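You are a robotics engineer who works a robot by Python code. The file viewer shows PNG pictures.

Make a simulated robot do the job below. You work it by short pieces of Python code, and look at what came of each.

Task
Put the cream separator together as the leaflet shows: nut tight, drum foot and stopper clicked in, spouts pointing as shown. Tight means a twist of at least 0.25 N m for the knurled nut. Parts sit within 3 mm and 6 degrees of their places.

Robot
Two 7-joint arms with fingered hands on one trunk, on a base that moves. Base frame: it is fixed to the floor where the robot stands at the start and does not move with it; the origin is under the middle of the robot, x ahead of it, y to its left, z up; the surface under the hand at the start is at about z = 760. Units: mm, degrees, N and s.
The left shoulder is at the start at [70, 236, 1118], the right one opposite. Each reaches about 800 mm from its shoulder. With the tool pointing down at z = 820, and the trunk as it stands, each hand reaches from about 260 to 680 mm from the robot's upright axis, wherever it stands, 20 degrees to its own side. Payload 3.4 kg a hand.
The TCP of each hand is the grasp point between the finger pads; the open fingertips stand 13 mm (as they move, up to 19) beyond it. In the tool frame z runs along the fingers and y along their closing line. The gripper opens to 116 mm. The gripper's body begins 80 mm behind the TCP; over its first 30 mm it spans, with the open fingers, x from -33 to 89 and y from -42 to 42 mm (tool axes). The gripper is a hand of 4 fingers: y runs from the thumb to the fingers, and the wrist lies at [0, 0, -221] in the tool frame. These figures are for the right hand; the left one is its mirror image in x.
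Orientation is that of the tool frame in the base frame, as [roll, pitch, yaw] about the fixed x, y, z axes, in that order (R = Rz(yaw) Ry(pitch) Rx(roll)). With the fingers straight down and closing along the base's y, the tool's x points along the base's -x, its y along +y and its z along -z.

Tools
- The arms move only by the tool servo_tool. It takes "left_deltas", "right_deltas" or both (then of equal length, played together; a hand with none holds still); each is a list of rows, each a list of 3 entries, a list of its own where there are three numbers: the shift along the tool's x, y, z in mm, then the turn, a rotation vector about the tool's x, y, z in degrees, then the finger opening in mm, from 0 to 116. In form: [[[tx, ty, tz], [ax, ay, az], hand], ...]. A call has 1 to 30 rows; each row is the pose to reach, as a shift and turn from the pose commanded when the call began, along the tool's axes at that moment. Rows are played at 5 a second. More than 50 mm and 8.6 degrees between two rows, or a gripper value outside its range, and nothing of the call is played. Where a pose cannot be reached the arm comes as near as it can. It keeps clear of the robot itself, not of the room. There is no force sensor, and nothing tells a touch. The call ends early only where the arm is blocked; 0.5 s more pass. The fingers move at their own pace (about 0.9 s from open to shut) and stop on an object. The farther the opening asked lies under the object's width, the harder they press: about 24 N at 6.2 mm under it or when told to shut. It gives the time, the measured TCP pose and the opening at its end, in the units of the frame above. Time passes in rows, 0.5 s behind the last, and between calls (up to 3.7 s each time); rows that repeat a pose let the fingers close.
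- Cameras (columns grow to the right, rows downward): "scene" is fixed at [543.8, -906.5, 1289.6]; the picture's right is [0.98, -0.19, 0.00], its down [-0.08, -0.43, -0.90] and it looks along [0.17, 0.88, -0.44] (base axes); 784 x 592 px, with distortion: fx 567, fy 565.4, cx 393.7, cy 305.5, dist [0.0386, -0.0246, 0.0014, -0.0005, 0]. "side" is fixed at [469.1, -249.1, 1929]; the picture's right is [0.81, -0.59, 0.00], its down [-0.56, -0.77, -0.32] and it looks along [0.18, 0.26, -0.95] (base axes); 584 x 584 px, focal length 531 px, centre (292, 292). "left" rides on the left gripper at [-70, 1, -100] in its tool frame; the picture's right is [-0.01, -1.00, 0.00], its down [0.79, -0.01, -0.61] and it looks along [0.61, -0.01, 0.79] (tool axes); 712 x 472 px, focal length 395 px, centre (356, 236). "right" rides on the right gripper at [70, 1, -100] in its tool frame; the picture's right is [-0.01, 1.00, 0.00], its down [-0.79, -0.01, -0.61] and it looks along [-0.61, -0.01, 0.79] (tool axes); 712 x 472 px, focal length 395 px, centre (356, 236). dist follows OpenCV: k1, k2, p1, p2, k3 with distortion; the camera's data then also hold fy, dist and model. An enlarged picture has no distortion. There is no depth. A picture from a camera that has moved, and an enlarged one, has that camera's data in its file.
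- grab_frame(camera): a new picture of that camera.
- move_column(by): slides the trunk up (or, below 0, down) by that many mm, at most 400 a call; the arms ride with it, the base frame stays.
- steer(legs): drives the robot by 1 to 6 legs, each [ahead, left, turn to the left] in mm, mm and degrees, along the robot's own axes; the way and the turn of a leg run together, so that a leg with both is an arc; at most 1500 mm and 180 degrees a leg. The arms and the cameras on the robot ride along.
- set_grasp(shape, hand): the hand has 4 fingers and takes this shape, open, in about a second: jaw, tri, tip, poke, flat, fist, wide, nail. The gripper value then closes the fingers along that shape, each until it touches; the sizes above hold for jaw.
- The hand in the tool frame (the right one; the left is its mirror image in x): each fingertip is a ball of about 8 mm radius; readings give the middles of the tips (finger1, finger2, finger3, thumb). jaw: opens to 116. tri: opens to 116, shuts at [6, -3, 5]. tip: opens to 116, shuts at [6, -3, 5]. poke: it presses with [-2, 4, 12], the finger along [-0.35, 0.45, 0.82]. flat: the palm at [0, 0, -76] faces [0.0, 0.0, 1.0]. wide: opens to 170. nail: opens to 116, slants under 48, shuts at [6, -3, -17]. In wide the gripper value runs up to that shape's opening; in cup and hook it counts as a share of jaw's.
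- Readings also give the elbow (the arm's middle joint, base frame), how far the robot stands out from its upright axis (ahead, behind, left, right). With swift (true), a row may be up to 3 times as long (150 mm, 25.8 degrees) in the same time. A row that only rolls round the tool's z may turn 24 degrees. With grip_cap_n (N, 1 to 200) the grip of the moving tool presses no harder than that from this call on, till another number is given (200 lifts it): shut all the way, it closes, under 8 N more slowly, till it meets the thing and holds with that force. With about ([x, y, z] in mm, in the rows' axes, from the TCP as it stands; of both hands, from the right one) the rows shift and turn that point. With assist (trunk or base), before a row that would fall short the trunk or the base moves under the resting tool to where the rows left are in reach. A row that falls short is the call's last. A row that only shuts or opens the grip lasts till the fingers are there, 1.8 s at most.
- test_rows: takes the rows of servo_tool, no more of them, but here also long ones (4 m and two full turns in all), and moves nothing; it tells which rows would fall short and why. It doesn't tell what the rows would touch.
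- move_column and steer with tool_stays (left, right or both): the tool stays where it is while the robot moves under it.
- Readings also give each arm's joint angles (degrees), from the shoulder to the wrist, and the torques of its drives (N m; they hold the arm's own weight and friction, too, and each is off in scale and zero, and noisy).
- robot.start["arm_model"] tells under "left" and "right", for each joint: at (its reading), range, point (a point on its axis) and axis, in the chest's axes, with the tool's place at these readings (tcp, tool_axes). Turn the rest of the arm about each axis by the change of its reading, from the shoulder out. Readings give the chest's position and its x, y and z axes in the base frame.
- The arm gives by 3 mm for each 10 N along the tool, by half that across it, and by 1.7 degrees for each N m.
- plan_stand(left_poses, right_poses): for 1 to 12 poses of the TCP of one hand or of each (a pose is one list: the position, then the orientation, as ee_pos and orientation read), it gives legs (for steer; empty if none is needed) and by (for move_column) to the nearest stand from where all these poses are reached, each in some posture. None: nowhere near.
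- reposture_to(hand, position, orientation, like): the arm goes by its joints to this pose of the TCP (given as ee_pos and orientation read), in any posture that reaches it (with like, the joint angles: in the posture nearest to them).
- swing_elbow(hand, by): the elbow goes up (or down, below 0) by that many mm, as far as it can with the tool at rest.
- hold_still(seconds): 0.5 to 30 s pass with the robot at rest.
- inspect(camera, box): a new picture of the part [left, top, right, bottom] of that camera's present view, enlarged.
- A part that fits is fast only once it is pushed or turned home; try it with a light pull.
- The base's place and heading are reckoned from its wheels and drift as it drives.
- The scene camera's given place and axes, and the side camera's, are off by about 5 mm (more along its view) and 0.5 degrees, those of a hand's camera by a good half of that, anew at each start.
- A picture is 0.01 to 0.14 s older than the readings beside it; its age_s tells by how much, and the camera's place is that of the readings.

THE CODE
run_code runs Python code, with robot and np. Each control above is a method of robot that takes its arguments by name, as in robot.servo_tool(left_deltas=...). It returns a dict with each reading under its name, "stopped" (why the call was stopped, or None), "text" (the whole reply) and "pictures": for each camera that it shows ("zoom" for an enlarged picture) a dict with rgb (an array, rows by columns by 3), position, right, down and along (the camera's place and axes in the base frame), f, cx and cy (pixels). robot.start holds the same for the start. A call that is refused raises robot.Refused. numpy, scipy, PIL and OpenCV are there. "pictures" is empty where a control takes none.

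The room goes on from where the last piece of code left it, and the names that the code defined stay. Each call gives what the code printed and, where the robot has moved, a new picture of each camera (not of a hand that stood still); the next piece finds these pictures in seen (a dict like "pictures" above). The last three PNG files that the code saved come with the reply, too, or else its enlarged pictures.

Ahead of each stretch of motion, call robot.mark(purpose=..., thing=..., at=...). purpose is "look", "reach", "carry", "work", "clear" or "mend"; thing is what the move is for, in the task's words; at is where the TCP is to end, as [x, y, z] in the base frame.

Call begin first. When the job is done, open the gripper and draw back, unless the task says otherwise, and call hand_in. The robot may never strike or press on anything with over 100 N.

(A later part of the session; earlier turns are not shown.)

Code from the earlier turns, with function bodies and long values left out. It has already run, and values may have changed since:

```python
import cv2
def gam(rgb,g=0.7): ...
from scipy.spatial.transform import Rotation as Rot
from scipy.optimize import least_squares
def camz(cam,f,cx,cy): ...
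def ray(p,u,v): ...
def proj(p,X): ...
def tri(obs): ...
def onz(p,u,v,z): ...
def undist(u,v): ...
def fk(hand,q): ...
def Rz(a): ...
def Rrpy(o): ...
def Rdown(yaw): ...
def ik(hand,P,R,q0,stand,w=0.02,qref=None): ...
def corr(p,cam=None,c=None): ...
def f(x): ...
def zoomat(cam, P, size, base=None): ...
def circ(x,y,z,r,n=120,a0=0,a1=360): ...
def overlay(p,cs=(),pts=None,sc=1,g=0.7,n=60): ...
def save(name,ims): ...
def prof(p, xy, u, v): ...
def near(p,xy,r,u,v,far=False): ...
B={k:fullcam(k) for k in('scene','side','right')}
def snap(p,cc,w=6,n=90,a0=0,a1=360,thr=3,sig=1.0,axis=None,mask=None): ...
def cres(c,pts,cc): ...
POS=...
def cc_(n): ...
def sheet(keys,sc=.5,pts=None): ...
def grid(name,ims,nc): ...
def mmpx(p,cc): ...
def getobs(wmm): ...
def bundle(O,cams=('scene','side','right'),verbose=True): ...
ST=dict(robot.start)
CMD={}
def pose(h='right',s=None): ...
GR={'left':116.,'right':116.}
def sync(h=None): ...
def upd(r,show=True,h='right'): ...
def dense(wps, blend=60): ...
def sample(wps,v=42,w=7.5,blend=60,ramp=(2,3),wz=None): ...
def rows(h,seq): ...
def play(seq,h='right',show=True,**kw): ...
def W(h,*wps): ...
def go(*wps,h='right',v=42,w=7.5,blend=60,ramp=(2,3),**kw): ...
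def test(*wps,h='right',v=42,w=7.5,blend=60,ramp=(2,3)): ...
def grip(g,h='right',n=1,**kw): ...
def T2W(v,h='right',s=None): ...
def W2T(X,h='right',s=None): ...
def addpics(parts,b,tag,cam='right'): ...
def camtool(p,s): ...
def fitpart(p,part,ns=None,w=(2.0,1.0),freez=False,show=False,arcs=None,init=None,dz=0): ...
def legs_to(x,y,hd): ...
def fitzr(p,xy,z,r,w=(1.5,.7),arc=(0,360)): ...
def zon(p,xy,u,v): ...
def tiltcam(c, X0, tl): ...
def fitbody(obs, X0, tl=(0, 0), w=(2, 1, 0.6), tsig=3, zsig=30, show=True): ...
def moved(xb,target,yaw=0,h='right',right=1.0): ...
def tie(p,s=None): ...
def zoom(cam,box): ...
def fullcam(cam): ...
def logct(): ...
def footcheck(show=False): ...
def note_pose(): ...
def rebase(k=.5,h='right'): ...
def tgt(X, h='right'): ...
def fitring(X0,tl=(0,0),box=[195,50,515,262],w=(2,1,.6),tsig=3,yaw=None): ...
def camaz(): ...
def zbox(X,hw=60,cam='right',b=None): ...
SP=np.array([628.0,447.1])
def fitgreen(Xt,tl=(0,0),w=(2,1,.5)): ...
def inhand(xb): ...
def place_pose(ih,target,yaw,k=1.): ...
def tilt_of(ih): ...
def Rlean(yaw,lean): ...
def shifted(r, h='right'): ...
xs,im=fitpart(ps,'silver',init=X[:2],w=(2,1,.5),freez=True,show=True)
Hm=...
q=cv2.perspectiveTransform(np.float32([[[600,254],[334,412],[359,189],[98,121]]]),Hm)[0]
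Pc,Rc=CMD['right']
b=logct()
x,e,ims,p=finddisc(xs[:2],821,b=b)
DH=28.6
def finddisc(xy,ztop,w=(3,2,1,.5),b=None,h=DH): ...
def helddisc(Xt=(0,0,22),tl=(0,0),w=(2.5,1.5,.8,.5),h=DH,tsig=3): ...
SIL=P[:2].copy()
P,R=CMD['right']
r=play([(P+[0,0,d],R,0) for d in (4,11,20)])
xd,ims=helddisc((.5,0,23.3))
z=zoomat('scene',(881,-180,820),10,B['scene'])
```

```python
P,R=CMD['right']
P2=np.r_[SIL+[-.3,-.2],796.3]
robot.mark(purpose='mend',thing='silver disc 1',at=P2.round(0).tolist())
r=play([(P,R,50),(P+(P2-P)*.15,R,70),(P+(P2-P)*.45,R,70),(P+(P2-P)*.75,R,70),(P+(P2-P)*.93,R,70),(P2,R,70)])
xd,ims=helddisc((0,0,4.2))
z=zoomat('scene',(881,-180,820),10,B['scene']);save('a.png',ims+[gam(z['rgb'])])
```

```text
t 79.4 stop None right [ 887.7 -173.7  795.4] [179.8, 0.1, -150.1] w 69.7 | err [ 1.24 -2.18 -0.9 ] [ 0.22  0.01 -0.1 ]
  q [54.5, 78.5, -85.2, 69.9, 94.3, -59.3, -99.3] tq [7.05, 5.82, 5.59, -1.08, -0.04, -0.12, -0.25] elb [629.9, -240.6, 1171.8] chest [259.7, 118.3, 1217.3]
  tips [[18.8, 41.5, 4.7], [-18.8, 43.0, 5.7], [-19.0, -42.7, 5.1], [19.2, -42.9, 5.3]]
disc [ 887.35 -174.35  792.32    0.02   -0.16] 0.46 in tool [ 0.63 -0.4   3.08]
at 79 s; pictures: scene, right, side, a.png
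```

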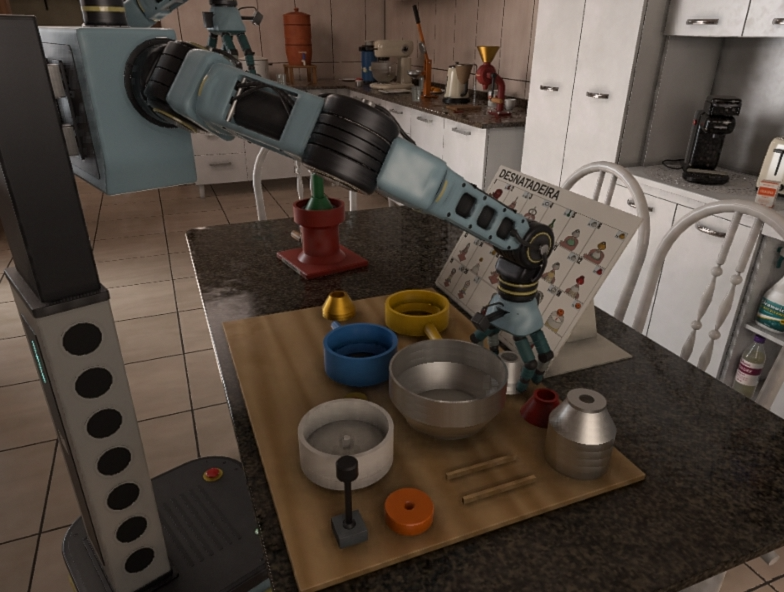

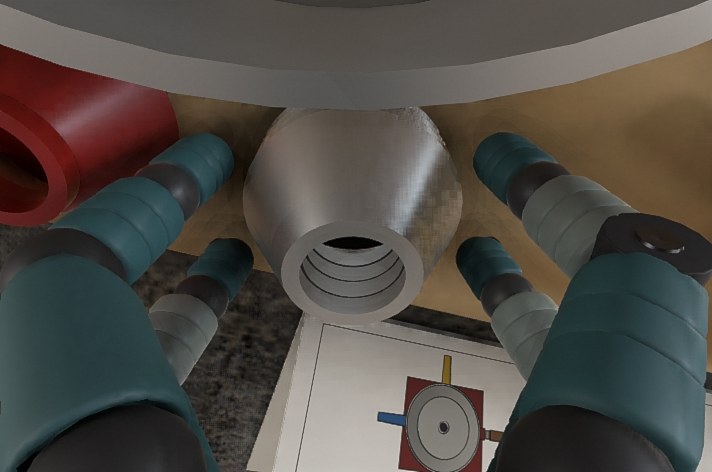

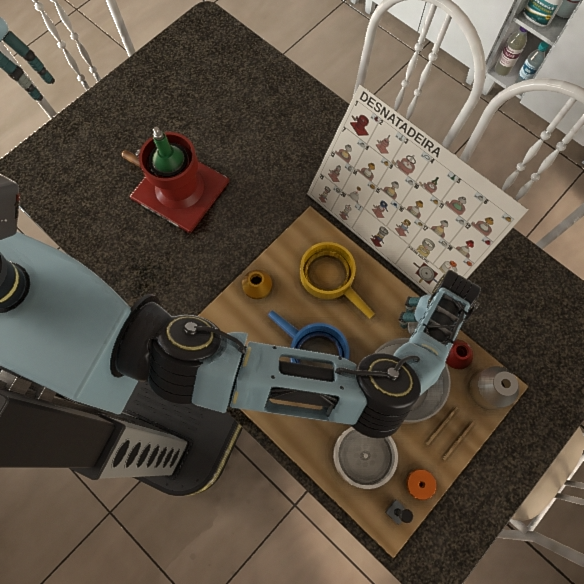

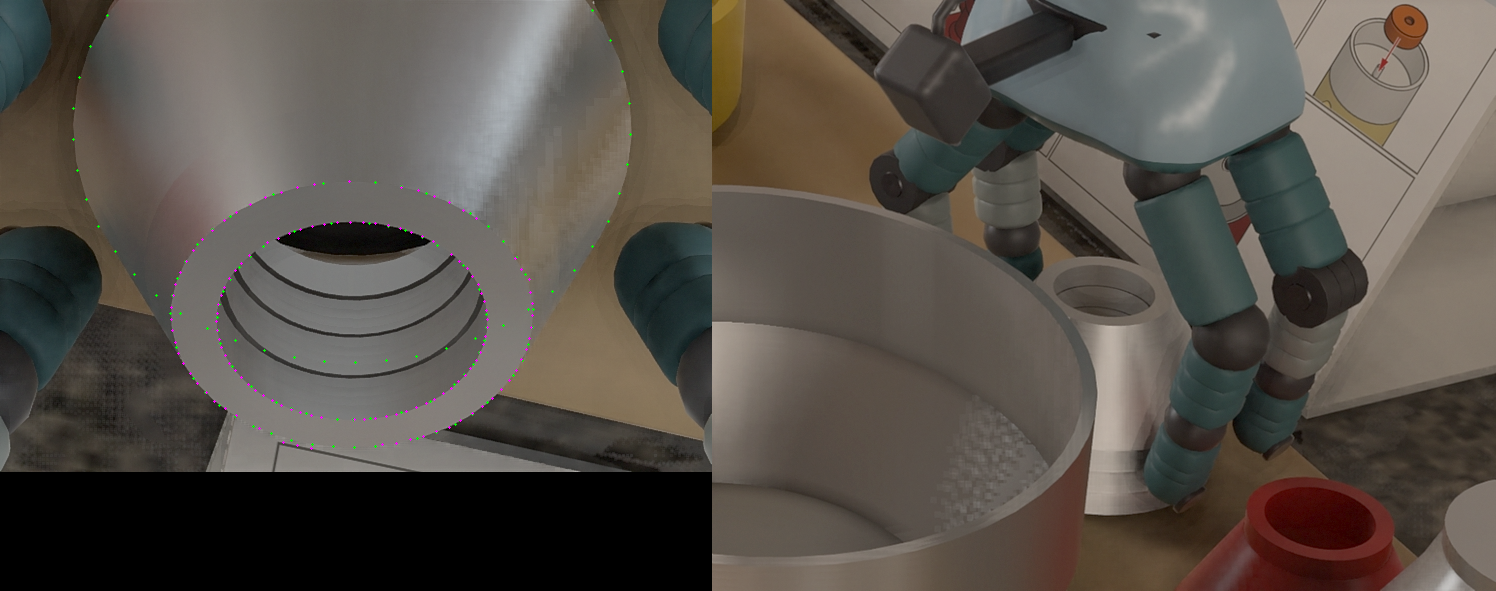

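```python
P,R=CMD['right'];P=P+[-.3,-.4,1]
r=play([(P,R,66),(P,R,0),(P,R,0),(P,R,0)],grip_cap_n=8)
xd,ims=helddisc((0,0,4.2))
r=play([(P+[0,0,d],R,0) for d in (4,11,20)])
xd,ims2=helddisc((0,0,4.2))
z=zoomat('scene',(881,-180,820),10,B['scene']);save('a.png',ims2+[gam(z['rgb'])])
```

```text
t 81.0 stop None right [ 888.6 -174.   795.9] [179.9, 0.1, -150.1] w 52.8 | err [ 2.44 -2.08 -1.4 ] [ 0.14 -0.04 -0.1 ]
  q [54.5, 78.6, -85.2, 70.0, 94.3, -59.3, -99.3] tq [7.06, 6.43, 5.54, -0.76, 0.02, -0.14, -0.25] elb [630.8, -238.2, 1170.1] chest [259.7, 118.3, 1217.3]
  tips [[18.0, 34.2, 5.4], [-18.8, 34.5, 5.1], [-20.4, -34.6, 4.9], [19.3, -34.1, 5.1]]
disc [ 888.45 -173.62  792.14    0.19    0.01] 0.41 in tool [-0.05  0.39  3.76]
t 82.1 stop None right [ 887.5 -173.3  815.7] [179.9, 0.1, -150.1] w 52.8 | err [ 1.34 -1.38 -1.6 ] [ 0.14 -0.04 -0.1 ]
  q [55.8, 80.9, -84.0, 73.0, 93.4, -61.8, -98.3] tq [7.52, 5.92, 6.25, -0.88, 0.12, -0.23, -0.3] elb [626.5, -246.8, 1177.7] chest [259.6, 118.2, 1217.3]
  tips [[18.0, 34.2, 5.4], [-18.8, 34.5, 5.1], [-20.4, -34.6, 4.9], [19.3, -34.1, 5.1]]
disc [ 887.18 -173.01  811.99    0.14    0.23] 0.5 in tool [0.14 0.41 3.71]
at 82 s; pictures: scene, right, side, a.png
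```

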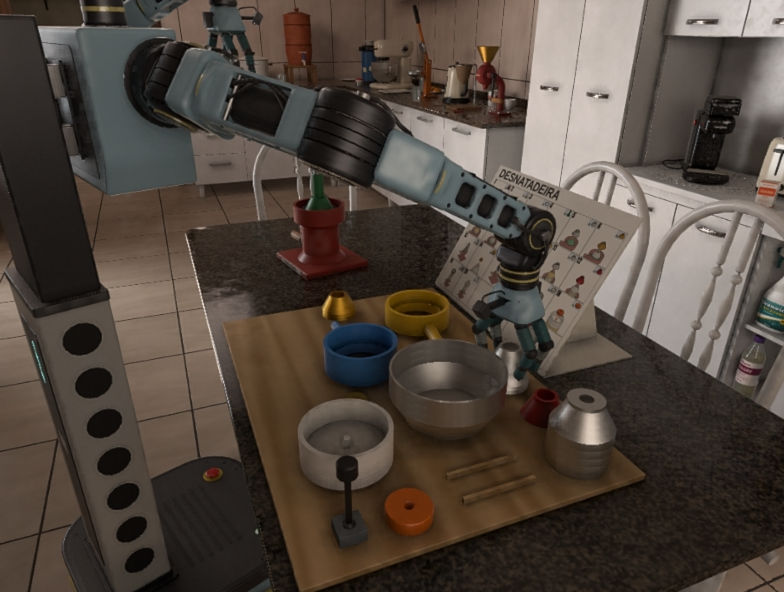

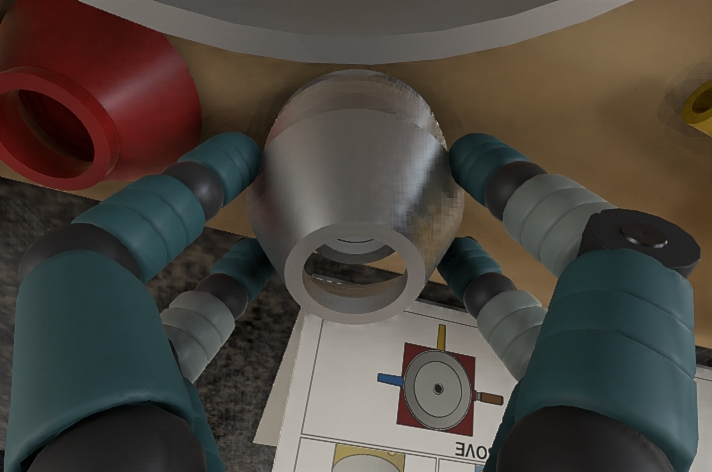

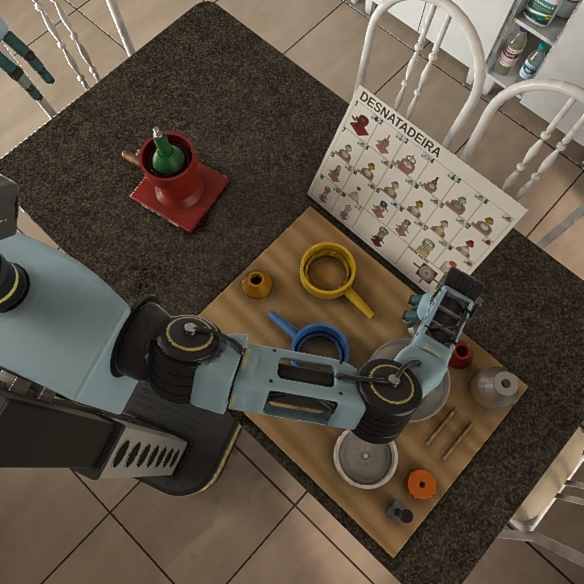

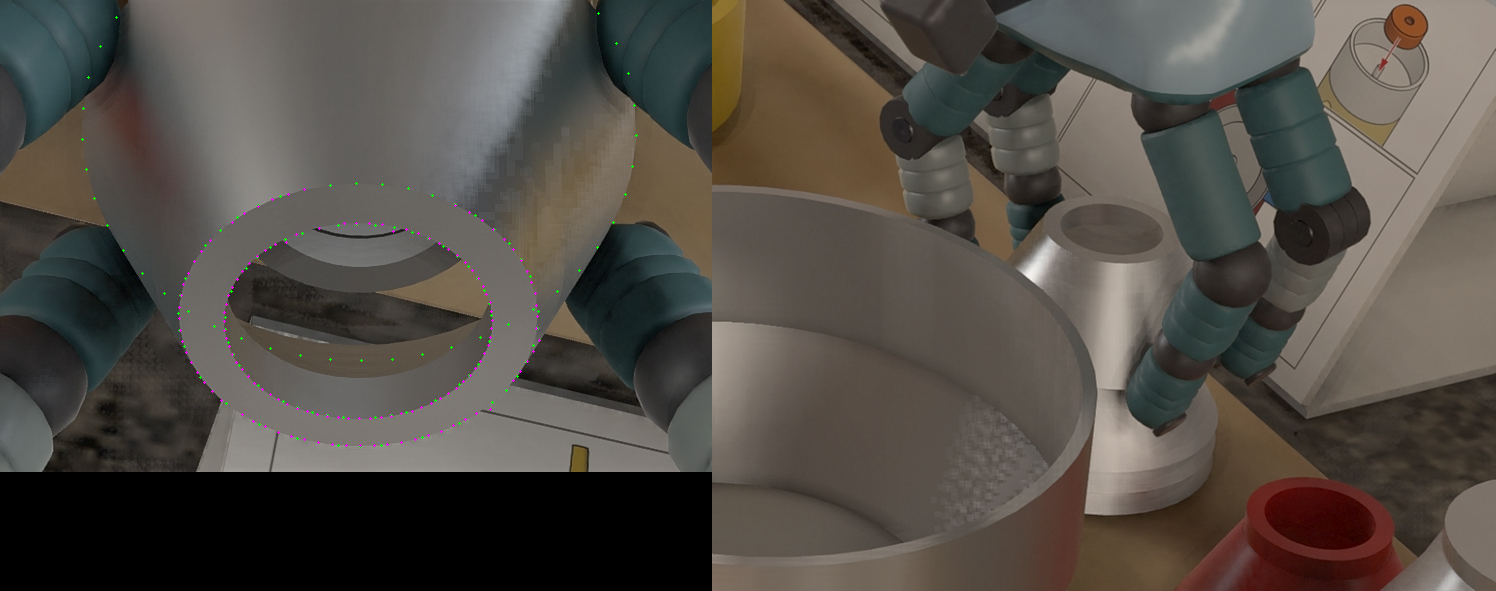

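```python
rebase(.5);SIL=CMD['right'][0][:2].copy();print(SIL,CMD['right'][0])
SILZ=CMD['right'][0][2]-20-3.7   # edge height of the disc just taken, in the commanded frame
P,R=CMD['right']
robot.mark(purpose='carry',thing='silver disc 1',at=[628,447,936])
wp=[(P+[0,0,110],210,0),((680,330,1040),210,0),((*SP,1040),210,0),((*SP,1025),210,0)]
r=go(*wp,blend=[90,100,14],ramp=(3,4));note_pose()
b=logct()
def findhous(init=None,w=(4,2.5,1.5,.8,.5)):
    A=camaz();ph=zoom('right',[190,0,520,219]);x,e,ims=fitbody([(ph,910.2,55.68,(A+45,A+315)),(ph,910.2,61.79,(A+45,A+315))],[*(SP if init is None else init),0],w=w,tsig=.02,zsig=3);print('housing',x,e);return x,ims
xh,ims=findhous();xd,im2=helddisc((0,.4,3.7))
z=zoomat('scene',(630,441,1020),10,B['scene'])
grid('a.png',ims+im2+[gam(z['rgb'])[60:532,:712]],2)
```

```text
[ 886.83 -172.61] [ 886.83 -172.61  816.5 ]
t 88.0 stop None right [ 628.4  447.1 1025.3] [-180.0, 0.1, -150.1] w 0.0 | err [0.4 0.  0.3] [ 0.05 -0.09 -0.1 ]
  q [86.4, -7.4, -77.8, 60.2, 80.3, -99.0, -22.8] tq [13.03, -0.67, 6.12, 0.79, 0.1, -0.19, -0.22] elb [634.3, 142.0, 1206.6] chest [259.0, 121.0, 1215.9]
  tips [[19.0, 5.6, 5.9], [-18.6, 5.2, 4.2], [-19.4, -5.6, 4.8], [19.4, -6.2, 4.8]]
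  cam in tool [ 70.1    0.96 -98.62]
housing [628.96 446.5    1.02   0.    -0.  ] 0.17
disc [ 633.68  450.46 1018.82    4.62   -7.26] 1.95 in tool [-6.24  0.28  6.49]
at 88 s; pictures: scene, right, side, a.png
```

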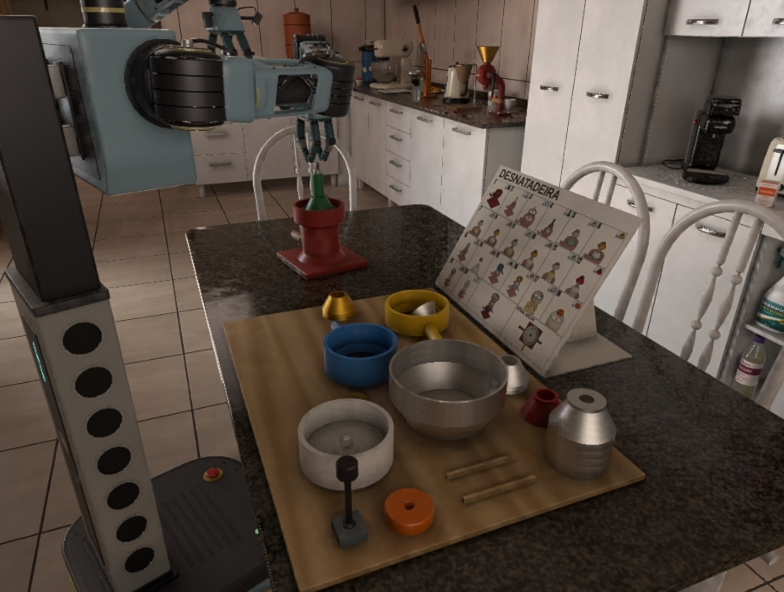

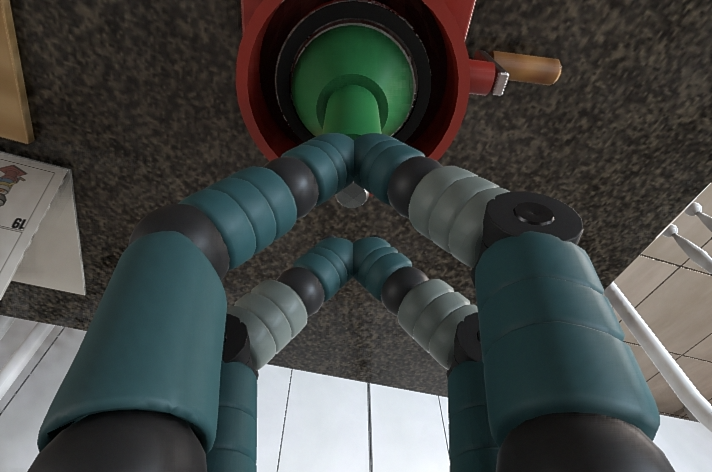

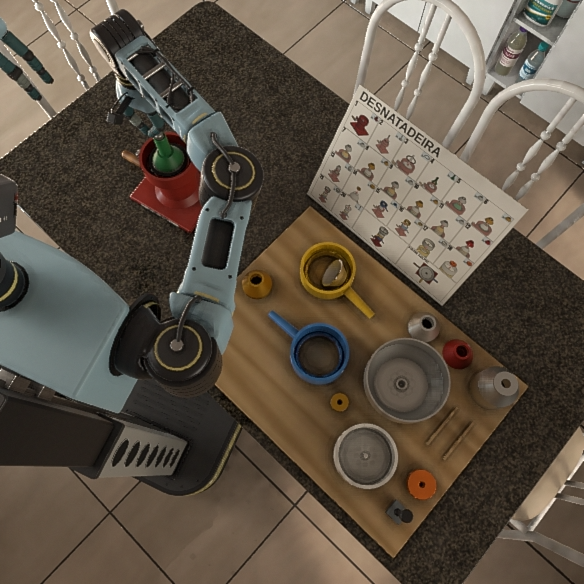

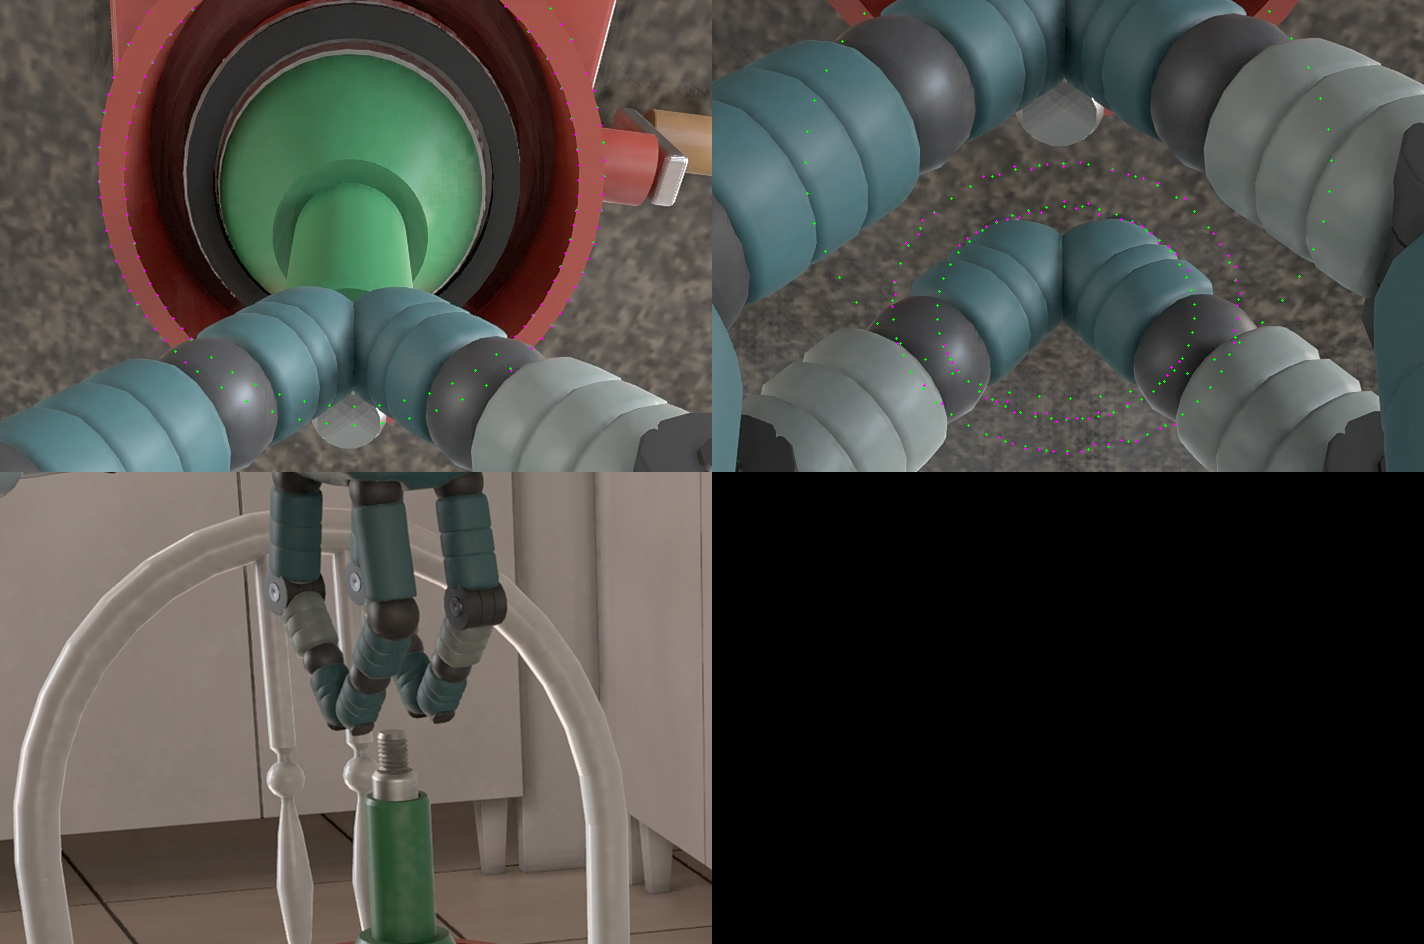

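```python
SP2=CMD['right'][0][:2]+xh[:2]-pose()[0][:2];print(SP2)
z1=zoomat('scene',(784,48,800),10,B['scene']);z2=zoomat('side',(784,48,800),10,B['side'])
up=lambda im,s:cv2.resize(im,None,fx=s,fy=s,interpolation=cv2.INTER_CUBIC)
save('a.png',[up(gam(z1['rgb'])[130:470,170:620],2),up(gam(z2['rgb'])[90:500,90:500],2)])
for cam,z in (('scene',z1),('side',z2)): print(cam,fitpart(z,'yel',freez=False),POS['yel'])
f=fullcam('side');d=np.abs(f['rgb'].astype(int)-B['side']['rgb']).sum(2);save('b.png',[f['rgb'],np.repeat(np.clip(d*2,0,255).astype(np.uint8)[...,None],3,2)])
```

```text
[628.56 446.5 ]
scene (array([783.84,  47.94,   0.  ]), 0.1, 138) [np.float64(783.7561287820625), np.float64(47.99547587505305)]
side (array([783.77,  47.91,   0.  ]), 0.12, 141) [np.float64(783.7561287820625), np.float64(47.99547587505305)]
at 88 s; pictures: a.png, b.png
```

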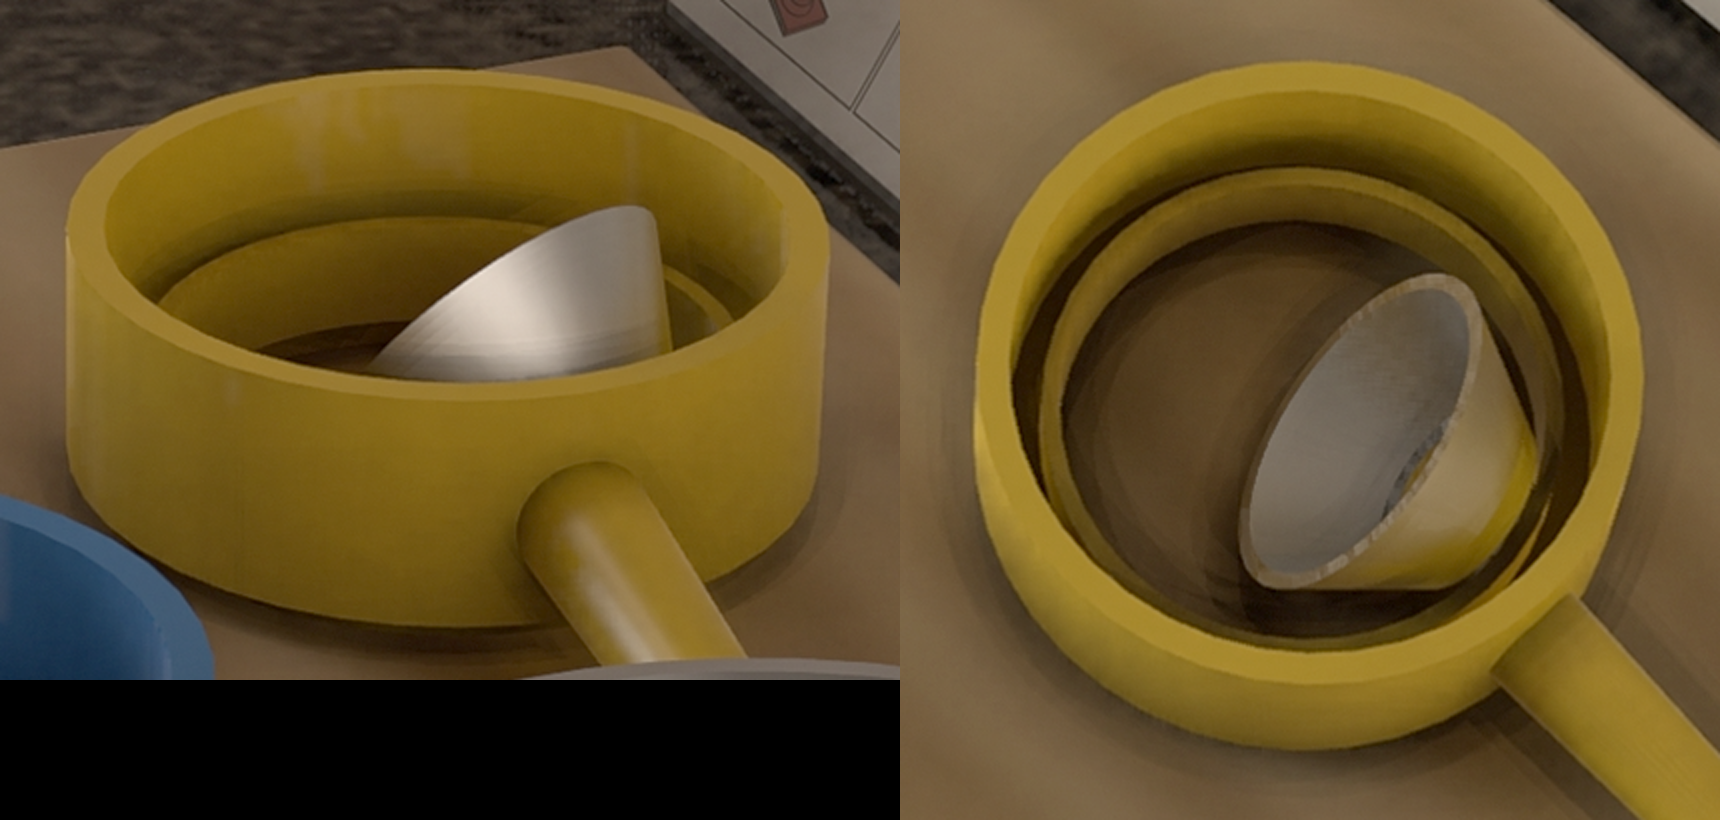

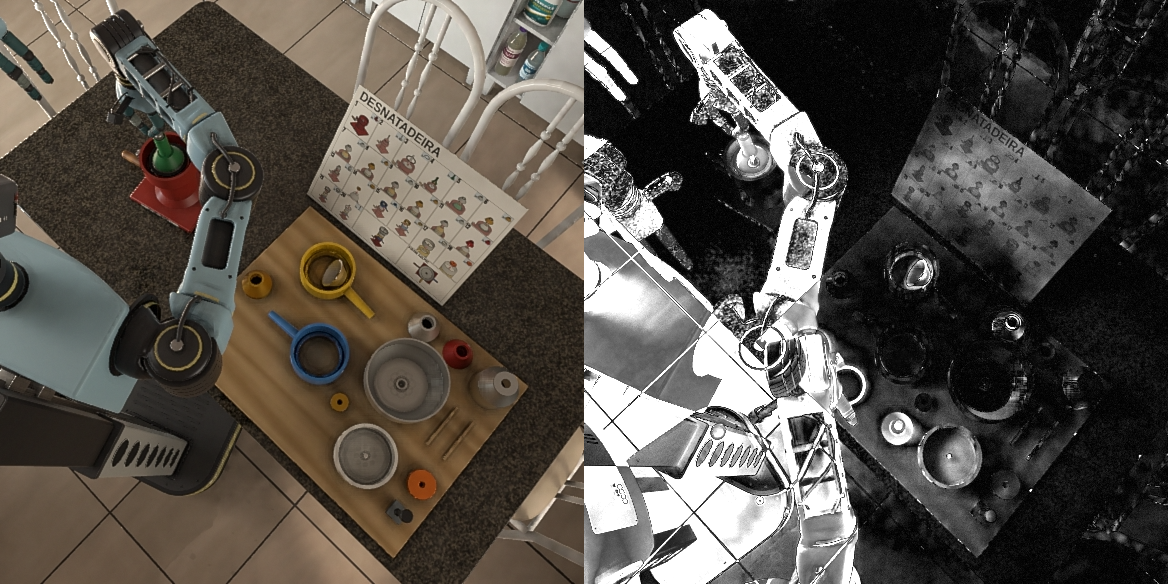

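```python
robot.mark(purpose='mend',thing='silver disc 1',at=[787,70,840])
r=robot.set_grasp(shape='nail',hand='right');GR['right']=116.;upd(r)
P,R=CMD['right']
r=go((P+[0,0,18],210,100),((680,330,1040),180,66),((720,230,1000),108,62),blend=[15,60])
def fingerpics(tag=''):
    X=T2W([0,0,0]);z=zoomat('scene',X,10,B['scene']);u,v=proj(corr(z),X)
    u=int(np.clip(u,200,584));v=int(np.clip(v,170,470))
    return [up(gam(z['rgb'],.55)[v-170:v+120,u-200:u+200],2),gam(zoom('right',[170,100,540,345])['rgb'],.55)]
FP=fingerpics();save('a.png',FP)
```

```text
t 88.9 stop None right [ 628.4  447.  1025.3] [-180.0, 0.1, -150.1] w 114.3 | err [ 0.4 -0.1  0.3] [ 0.05 -0.09 -0.1 ]
  q [86.4, -7.4, -77.8, 60.2, 80.3, -99.0, -22.8] tq [13.4, -1.36, 5.88, 0.86, 0.11, -0.16, -0.28] elb [635.0, 143.7, 1206.1] chest [258.9, 121.0, 1215.9]
  tips [[19.1, 60.4, 6.5], [-18.9, 61.9, 6.1], [-18.6, -61.8, 5.5], [19.5, -61.7, 5.9]]
t 93.6 stop None right [721.2 229.8 999.8] [-179.8, 0.0, 108.0] w 61.9 | err [ 1.2 -0.2 -0.2] [-0.06  0.19  0.  ]
  q [74.5, 40.6, -71.2, 105.9, 80.9, -101.2, 75.1] tq [11.14, 0.6, 6.75, 0.47, -0.02, -0.01, -0.34] elb [706.3, -70.6, 1165.2] chest [258.8, 120.4, 1218.5]
  tips [[19.8, 39.3, -4.3], [-18.5, 38.7, -4.0], [-19.2, -39.3, -3.6], [19.1, -38.7, -4.8]]
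at 94 s; pictures: scene, right, side, a.png
```

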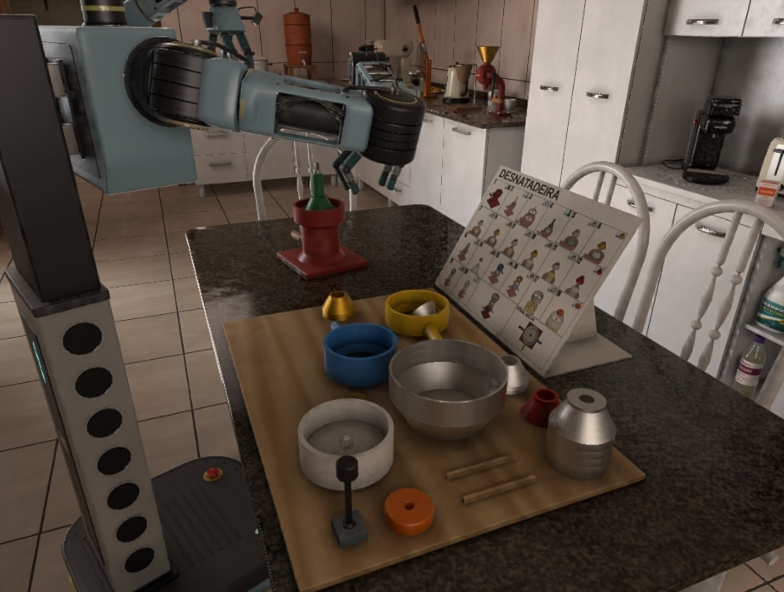

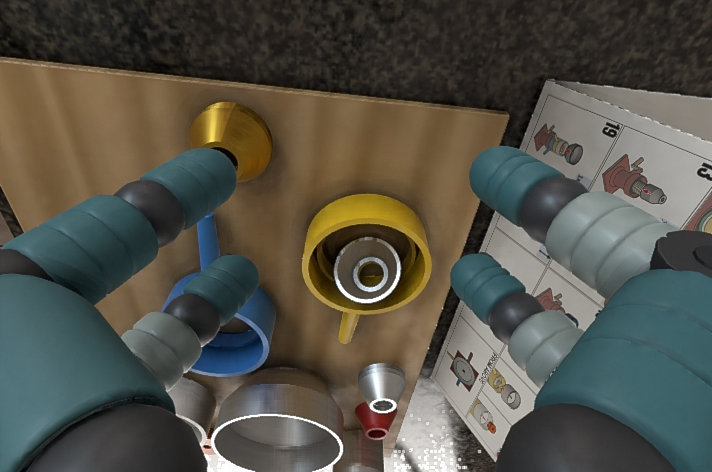

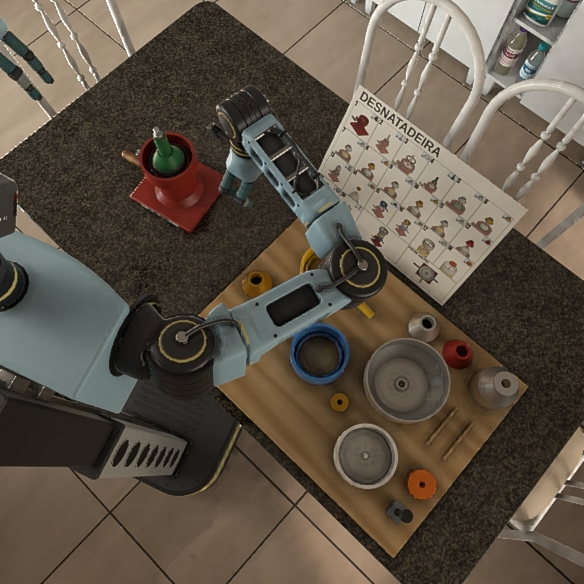

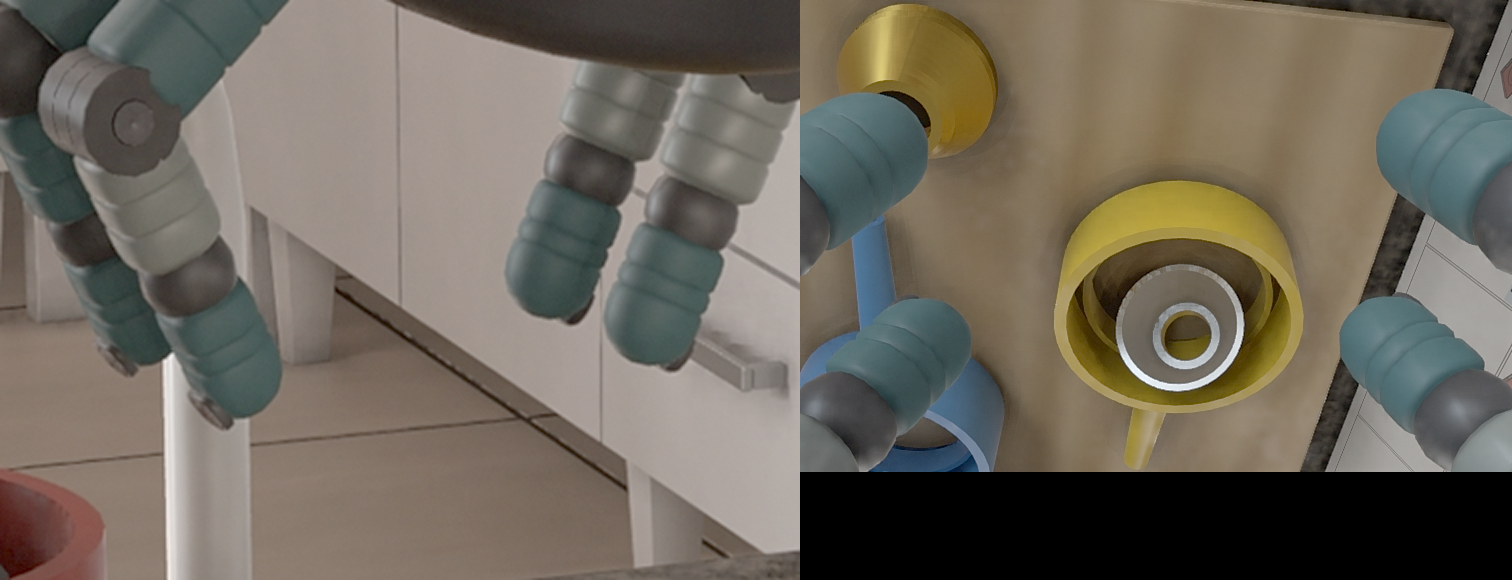

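```python
rebase(.4);b=logct()
pd=zoom('right',[307,230,427,310]);py=zoom('right',[260,180,470,319]);pg=zoom('right',[170,90,290,170])
xy_,im=fitpart(py,'yel',init=[787.5,55],w=(3,2,1,.5),freez=True,show=True);print('yel',xy_)
c=corr(pd);zc=771.3+xy_[2]+29.5+1
X=onz(c,(367-307)*712/120,(270-230)*472/80,zc);az=np.radians(113);n=np.array([np.cos(az)*.876,np.sin(az)*.876,.482])
def tl_from_axis(a):
    v=np.cross([0,0,1.],a);return np.degrees(v[:2]/np.linalg.norm(v)*np.arccos(a[2]))
def axis_of(x): return Rot.from_rotvec(np.radians([x[3],x[4],0])).as_matrix()[:,2]
# axis azimuth from the hole's place in the picture
o,d=ray(c,(371.5-307)*712/120,(275-230)*472/80);Xh=o+d*((zc-21.5*.482)-o[2])/d[2];print(X,Xh,np.degrees(np.arctan2(*(X-Xh)[[1,0]])),np.linalg.norm(X-Xh))
az=np.arctan2(*(X-Xh)[[1,0]]);n=np.array([np.cos(az)*.876,np.sin(az)*.876,.482])
xf,e,ims=fitbody([(pd,0,33.7),(pd,0,29.9),(pd,21.5,18.1),(pd,21.5,13.4)],X,tl_from_axis(-n),w=(1.7,1.2,.8,.5),tsig=10);a=-axis_of(xf);print(xf,e,a,np.degrees(np.arctan2(a[1],a[0])),np.degrees(np.arcsin(a[2])))
save('a.png',ims+[im])
```

```text
cam in tool [ 69.45  -0.18 -98.6 ]
yel [787.38  55.79   0.22]
[792.38  42.95 802.02] [802.4   28.79 791.65] 125.27481094380695 20.211858450565227
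[789.49  50.51 809.65 104.24  64.78] 0.73 [-0.44  0.71  0.54] 121.85796582385485 32.723786942121926
at 94 s; pictures: a.png
```

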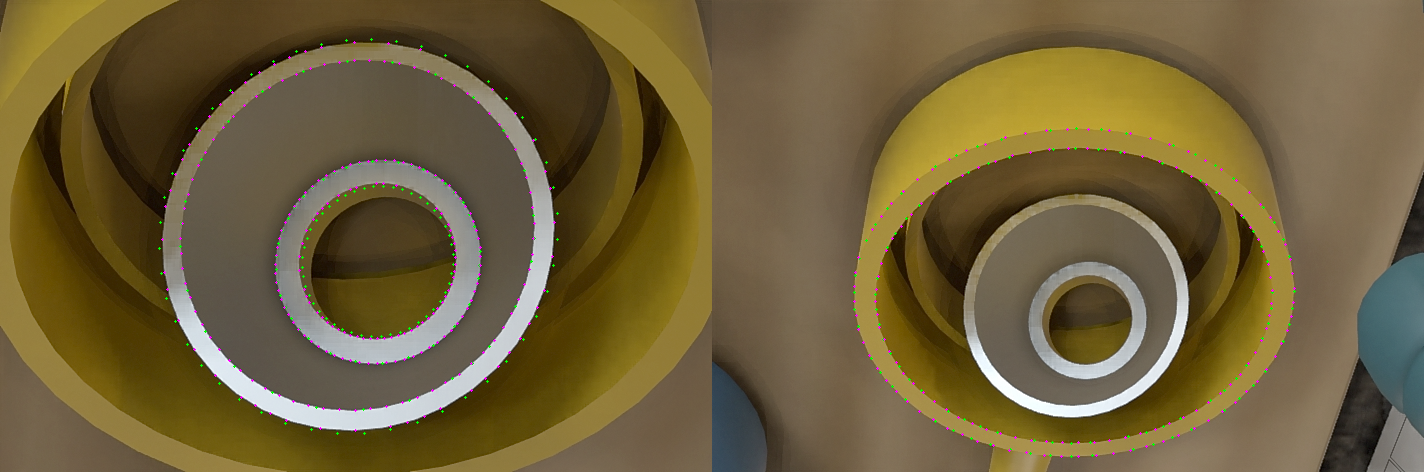

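```python
z2s=corr(z2);z2s['cam']='none';z2s['position']=z2s['position']+[787.38-783.8,55.79-47.95,.2];z2s.pop('_f',None)
z1s=corr(z1);z1s['cam']='none';z1s['position']=z1s['position']+[787.38-783.8,55.79-47.95,.2];z1s.pop('_f',None)
Xs,dd=tri([(corr(pd),358,236),(z2s,90+(1361-900)/2,90+431/2)]);print(Xs,dd)
xf,e,ims=fitbody([(pd,0,33.7),(z2s,0,33.7)],Xs,tl_from_axis(-np.array([np.cos(2.1)*.876,np.sin(2.1)*.876,.482])),w=(1.2,.8,.6),tsig=10);a=-axis_of(xf);print(xf,e,a,np.degrees(np.arctan2(a[1],a[0])),np.degrees(np.arcsin(a[2])))
q=tiltcam(corr(pd),xf[:3],xf[3:]);
for zz,rr in ((0,29.3),(23,17),(23,13.4)):
    y=np.array([zz,rr],float)
    for wm in (1.2,.7):
        pts=snap(q,(0,0,*y),w=wm/.17,n=72);s=least_squares(lambda y:cres(q,pts,(0,0,*y)),y,loss='cauchy');y=s.x
    print(y,np.median(abs(s.fun)))
save('a.png',ims);XF=xf.copy()
```

```text
[792.01  44.19 803.26] [0.3 0.3]
[791.51  45.07 803.56 105.09  60.58] 0.67 [-0.43  0.74  0.52] 119.96162354059354 31.306085255982353
[-0.73 30.53] 0.6544354672824905
[22.09 17.85] 1.0059127200293325
[21.97 13.5 ] 1.2795258003913093
at 94 s; pictures: a.png
```

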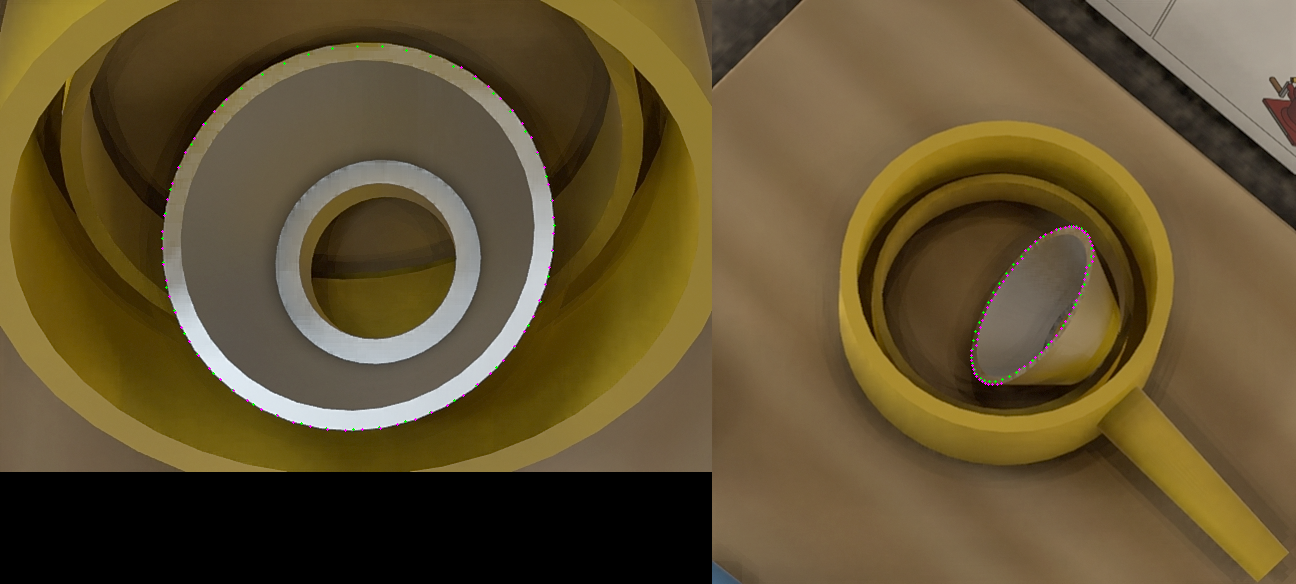

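```python
def Rpoint(head,elev,sgn=1):
    # tool z toward heading/elevation, tool x horizontal (to the right of the heading for sgn=1)
    hd,el=np.radians([head,elev]);z=np.array([np.cos(hd)*np.cos(el),np.sin(hd)*np.cos(el),np.sin(el)]);x=sgn*np.array([np.sin(hd),-np.cos(hd),0]);return np.c_[x,np.cross(z,x),z]
print(Rpoint(-60,-59),ST['robot x, y, heading'])
stand=(258.8,120.4,30.8,1218)
for sgn in (1,-1):
    q=np.array(ST['right_joint angles']);print('sgn',sgn)
    for P,hd,el in [((780,80,900),-60,-59),((801,28,825),-60,-59),((790,50,920),-50,-59),((770,130,980),-10,-50),((730,230,1020),30,-30),((680,320,1050),60,0),((628,405,1050),85,26),((628,405,995),85,26),((628,350,968),85,26)]:
        q,e,elb=ik('right',P,Rpoint(hd,el,sgn),q,stand);print(P,hd,el,q.round(0),round(e,1),elb.round(0))
```

```text
[[-0.87 -0.43  0.26]
 [-0.5   0.74 -0.45]
 [ 0.   -0.52 -0.86]] [258.7, 120.1, 30.8]
sgn 1
(780, 80, 900) -60 -59 [  80.   50. -101.  108.   63. -102.  -28.] 0.0 [ 702. -112. 1177.]
(801, 28, 825) -60 -59 [  73.   54. -106.  102.   55.  -90.  -31.] 0.0 [ 691. -137. 1158.]
(790, 50, 920) -50 -59 [  83.   59. -102.  117.   59. -100.  -39.] 0.0 [ 690. -155. 1192.]
(770, 130, 980) -10 -50 [  91.   55. -106.  132.   46.  -99.  -60.] 0.0 [ 699. -135. 1214.]
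(730, 230, 1020) 30 -30 [  86.   52. -108.  141.   12.  -87.  -79.] 9.0 [ 701. -123. 1195.]
(680, 320, 1050) 60 0 [  82.   50. -121.  135.  -42.  -65.  -66.] 0.0 [ 701. -117. 1175.]
(628, 405, 1050) 85 26 [  78.   26. -128.  102.  -82.  -72.  -28.] 0.0 [ 701.   -8. 1150.]
(628, 405, 995) 85 26 [  71.   21. -130.   91.  -85.  -76.  -24.] 0.0 [ 687.    9. 1117.]
(628, 350, 968) 85 26 [  69.   27. -135.   94.  -91.  -82.  -23.] 0.0 [ 689.  -21. 1109.]
sgn -1
(780, 80, 900) -60 -59 [  60.   50.  -78.  108.   52. -111.  145.] 0.0 [ 686. -122. 1125.]
(801, 28, 825) -60 -59 [ 54.  55. -83. 102.  45. -97. 142.] 0.0 [ 671. -152. 1115.]
(790, 50, 920) -50 -59 [  62.   59.  -79.  117.   50. -108.  135.] 0.0 [ 677. -163. 1146.]
(770, 130, 980) -10 -50 [  70.   56.  -85.  132.   38. -106.  111.] 0.0 [ 689. -144. 1162.]
(730, 230, 1020) 30 -30 [ 64.  54. -88. 141.   6. -88.  89.] 9.0 [ 685. -138. 1140.]
(680, 320, 1050) 60 0 [  60.   55. -100.  135.  -44.  -56.  103.] 0.0 [ 676. -148. 1124.]
(628, 405, 1050) 85 26 [  67.   32. -114.  102.  -91.  -61.  152.] 0.0 [ 691.  -41. 1112.]
(628, 405, 995) 85 26 [  62.   27. -117.   91.  -96.  -66.  156.] 0.0 [ 678.  -24. 1086.]
(628, 350, 968) 85 26 [  60.   33. -121.   94. -101.  -72.  158.] 0.0 [ 677.  -57. 1083.]
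at 94 s; pictures: none, as the robot has not moved
```

```python
r=robot.set_grasp(shape='jaw',hand='right');GR['right']=116.;upd(r,False)
def pinch_pose(xf,depth=6.,side=-2.):
    n=-axis_of(xf);u=np.array([0,0,1.])-n[2]*n;u/=np.linalg.norm(u);g=-n*.876-u*.482
    R=Rpoint(np.degrees(np.arctan2(g[1],g[0])),np.degrees(np.arcsin(g[2])))
    T=xf[:3]+32.05*u+depth*g
    return T+(side-19)*R[:,0]-4.5*R[:,2],R
Pp,Rp=pinch_pose(XF);Pp=tgt(Pp);print(Pp,Rp)
wp=[(Pp-90*Rp[:,2]+[0,0,15],Rot.from_rotvec(Rot.from_matrix(Rp@CMD['right'][1].T).as_rotvec()*.85).as_matrix()@CMD['right'][1],30),(Pp-45*Rp[:,2],Rp,14)]
test(*wp,blend=40)
r=go(*wp,blend=40);note_pose();b=logct()
```

```text
[817.17  41.   830.16] [[-0.87 -0.43  0.25]
 [-0.5   0.75 -0.43]
 [ 0.   -0.5  -0.87]]
17 rows
every row is in reach
right fingertips at the last pose, as now bent (base frame): [[764.0, 95.0, 834.0], [796.0, 114.0, 833.0], [851.0, 20.0, 896.0], [819.0, -1.0, 897.0]]
t 99.4 stop None right [805.5  59.9 868.8] [-150.1, -0.2, -149.8] w 13.8 | err [-0.47 -0.53 -0.38] [-0.11  0.17  0.24]
  q [71.9, 52.8, -95.5, 103.7, 57.0, -98.1, -34.4] tq [10.67, 1.66, 6.33, 0.85, -0.2, -0.58, -0.25] elb [691.7, -129.5, 1158.0] chest [258.8, 119.9, 1217.2]
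  tips [[18.9, 15.4, 4.5], [-18.0, 14.6, 5.0], [-18.4, -14.9, 3.3], [19.0, -15.2, 5.0]]
  cam in tool [ 70.13   0.76 -98.55]
at 99 s; pictures: scene, right, side
```

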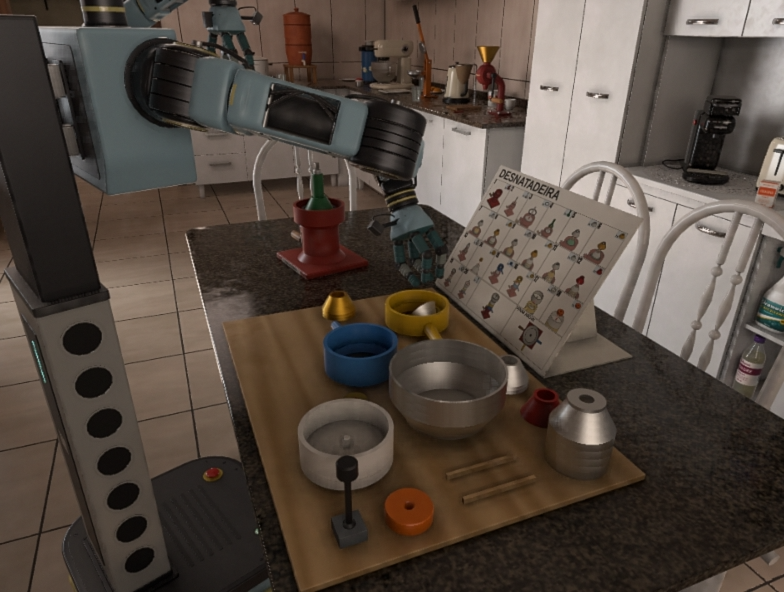

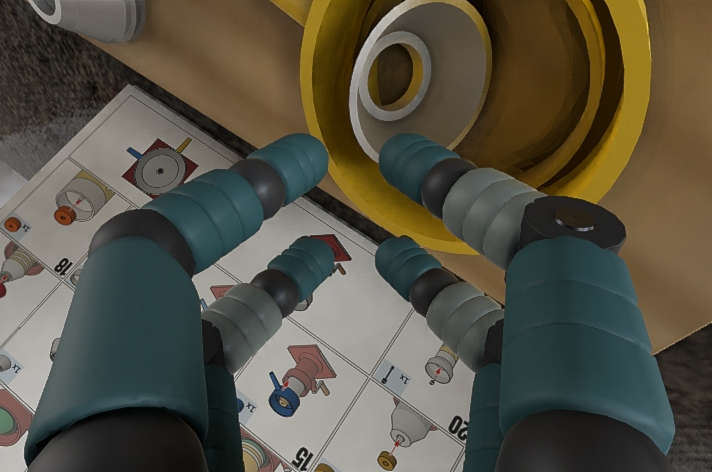

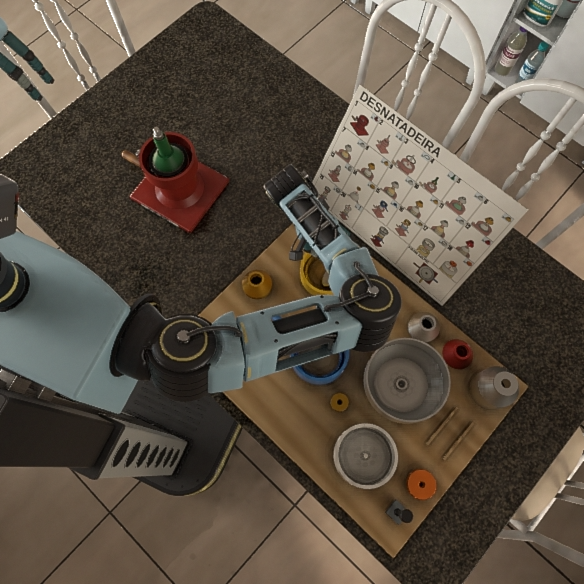

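```python
pd2=zoom('right',[285,0,555,179])
xf,e,ims=fitbody([(pd2,0,33.7),(pd2,22,13.4)],XF[:3],XF[3:],w=(3,2,1.2,.8),tsig=5);a=-axis_of(xf);print(xf,e,np.degrees(np.arctan2(a[1],a[0])),np.degrees(np.arcsin(a[2])))
q=tiltcam(corr(pd2),xf[:3],xf[3:])
for zz,rr in ((0,30.4),(22,17.9),(22,13.4),(28.6,13.4)):
    y=np.array([zz,rr],float)
    for wm in (1.2,.7):
        pts=snap(q,(0,0,*y),w=wm/.17,n=72);s=least_squares(lambda y:cres(q,pts,(0,0,*y)),y,loss='cauchy');y=s.x
    print(y,np.median(abs(s.fun)))
Pp,Rp=pinch_pose(xf);print(W2T(Pp),np.degrees(Rot.from_matrix(pose()[1].T@Rp).as_rotvec()))
save('a.png',[up(ims[0],2)])
```

```text
[789.26  45.07 804.55 101.73  66.04] 0.95 122.99111738576444 31.28296364340307
[-0.03 30.36] 1.160137033643652
[21.06 17.94] 1.7661828635137369
[21.35 13.8 ] 1.3283601161904102
[27.66 13.76] 1.1529919223546066
[-0.46  0.82 43.55] [ 0.02 -1.56 -2.32]
at 99 s; pictures: a.png
```

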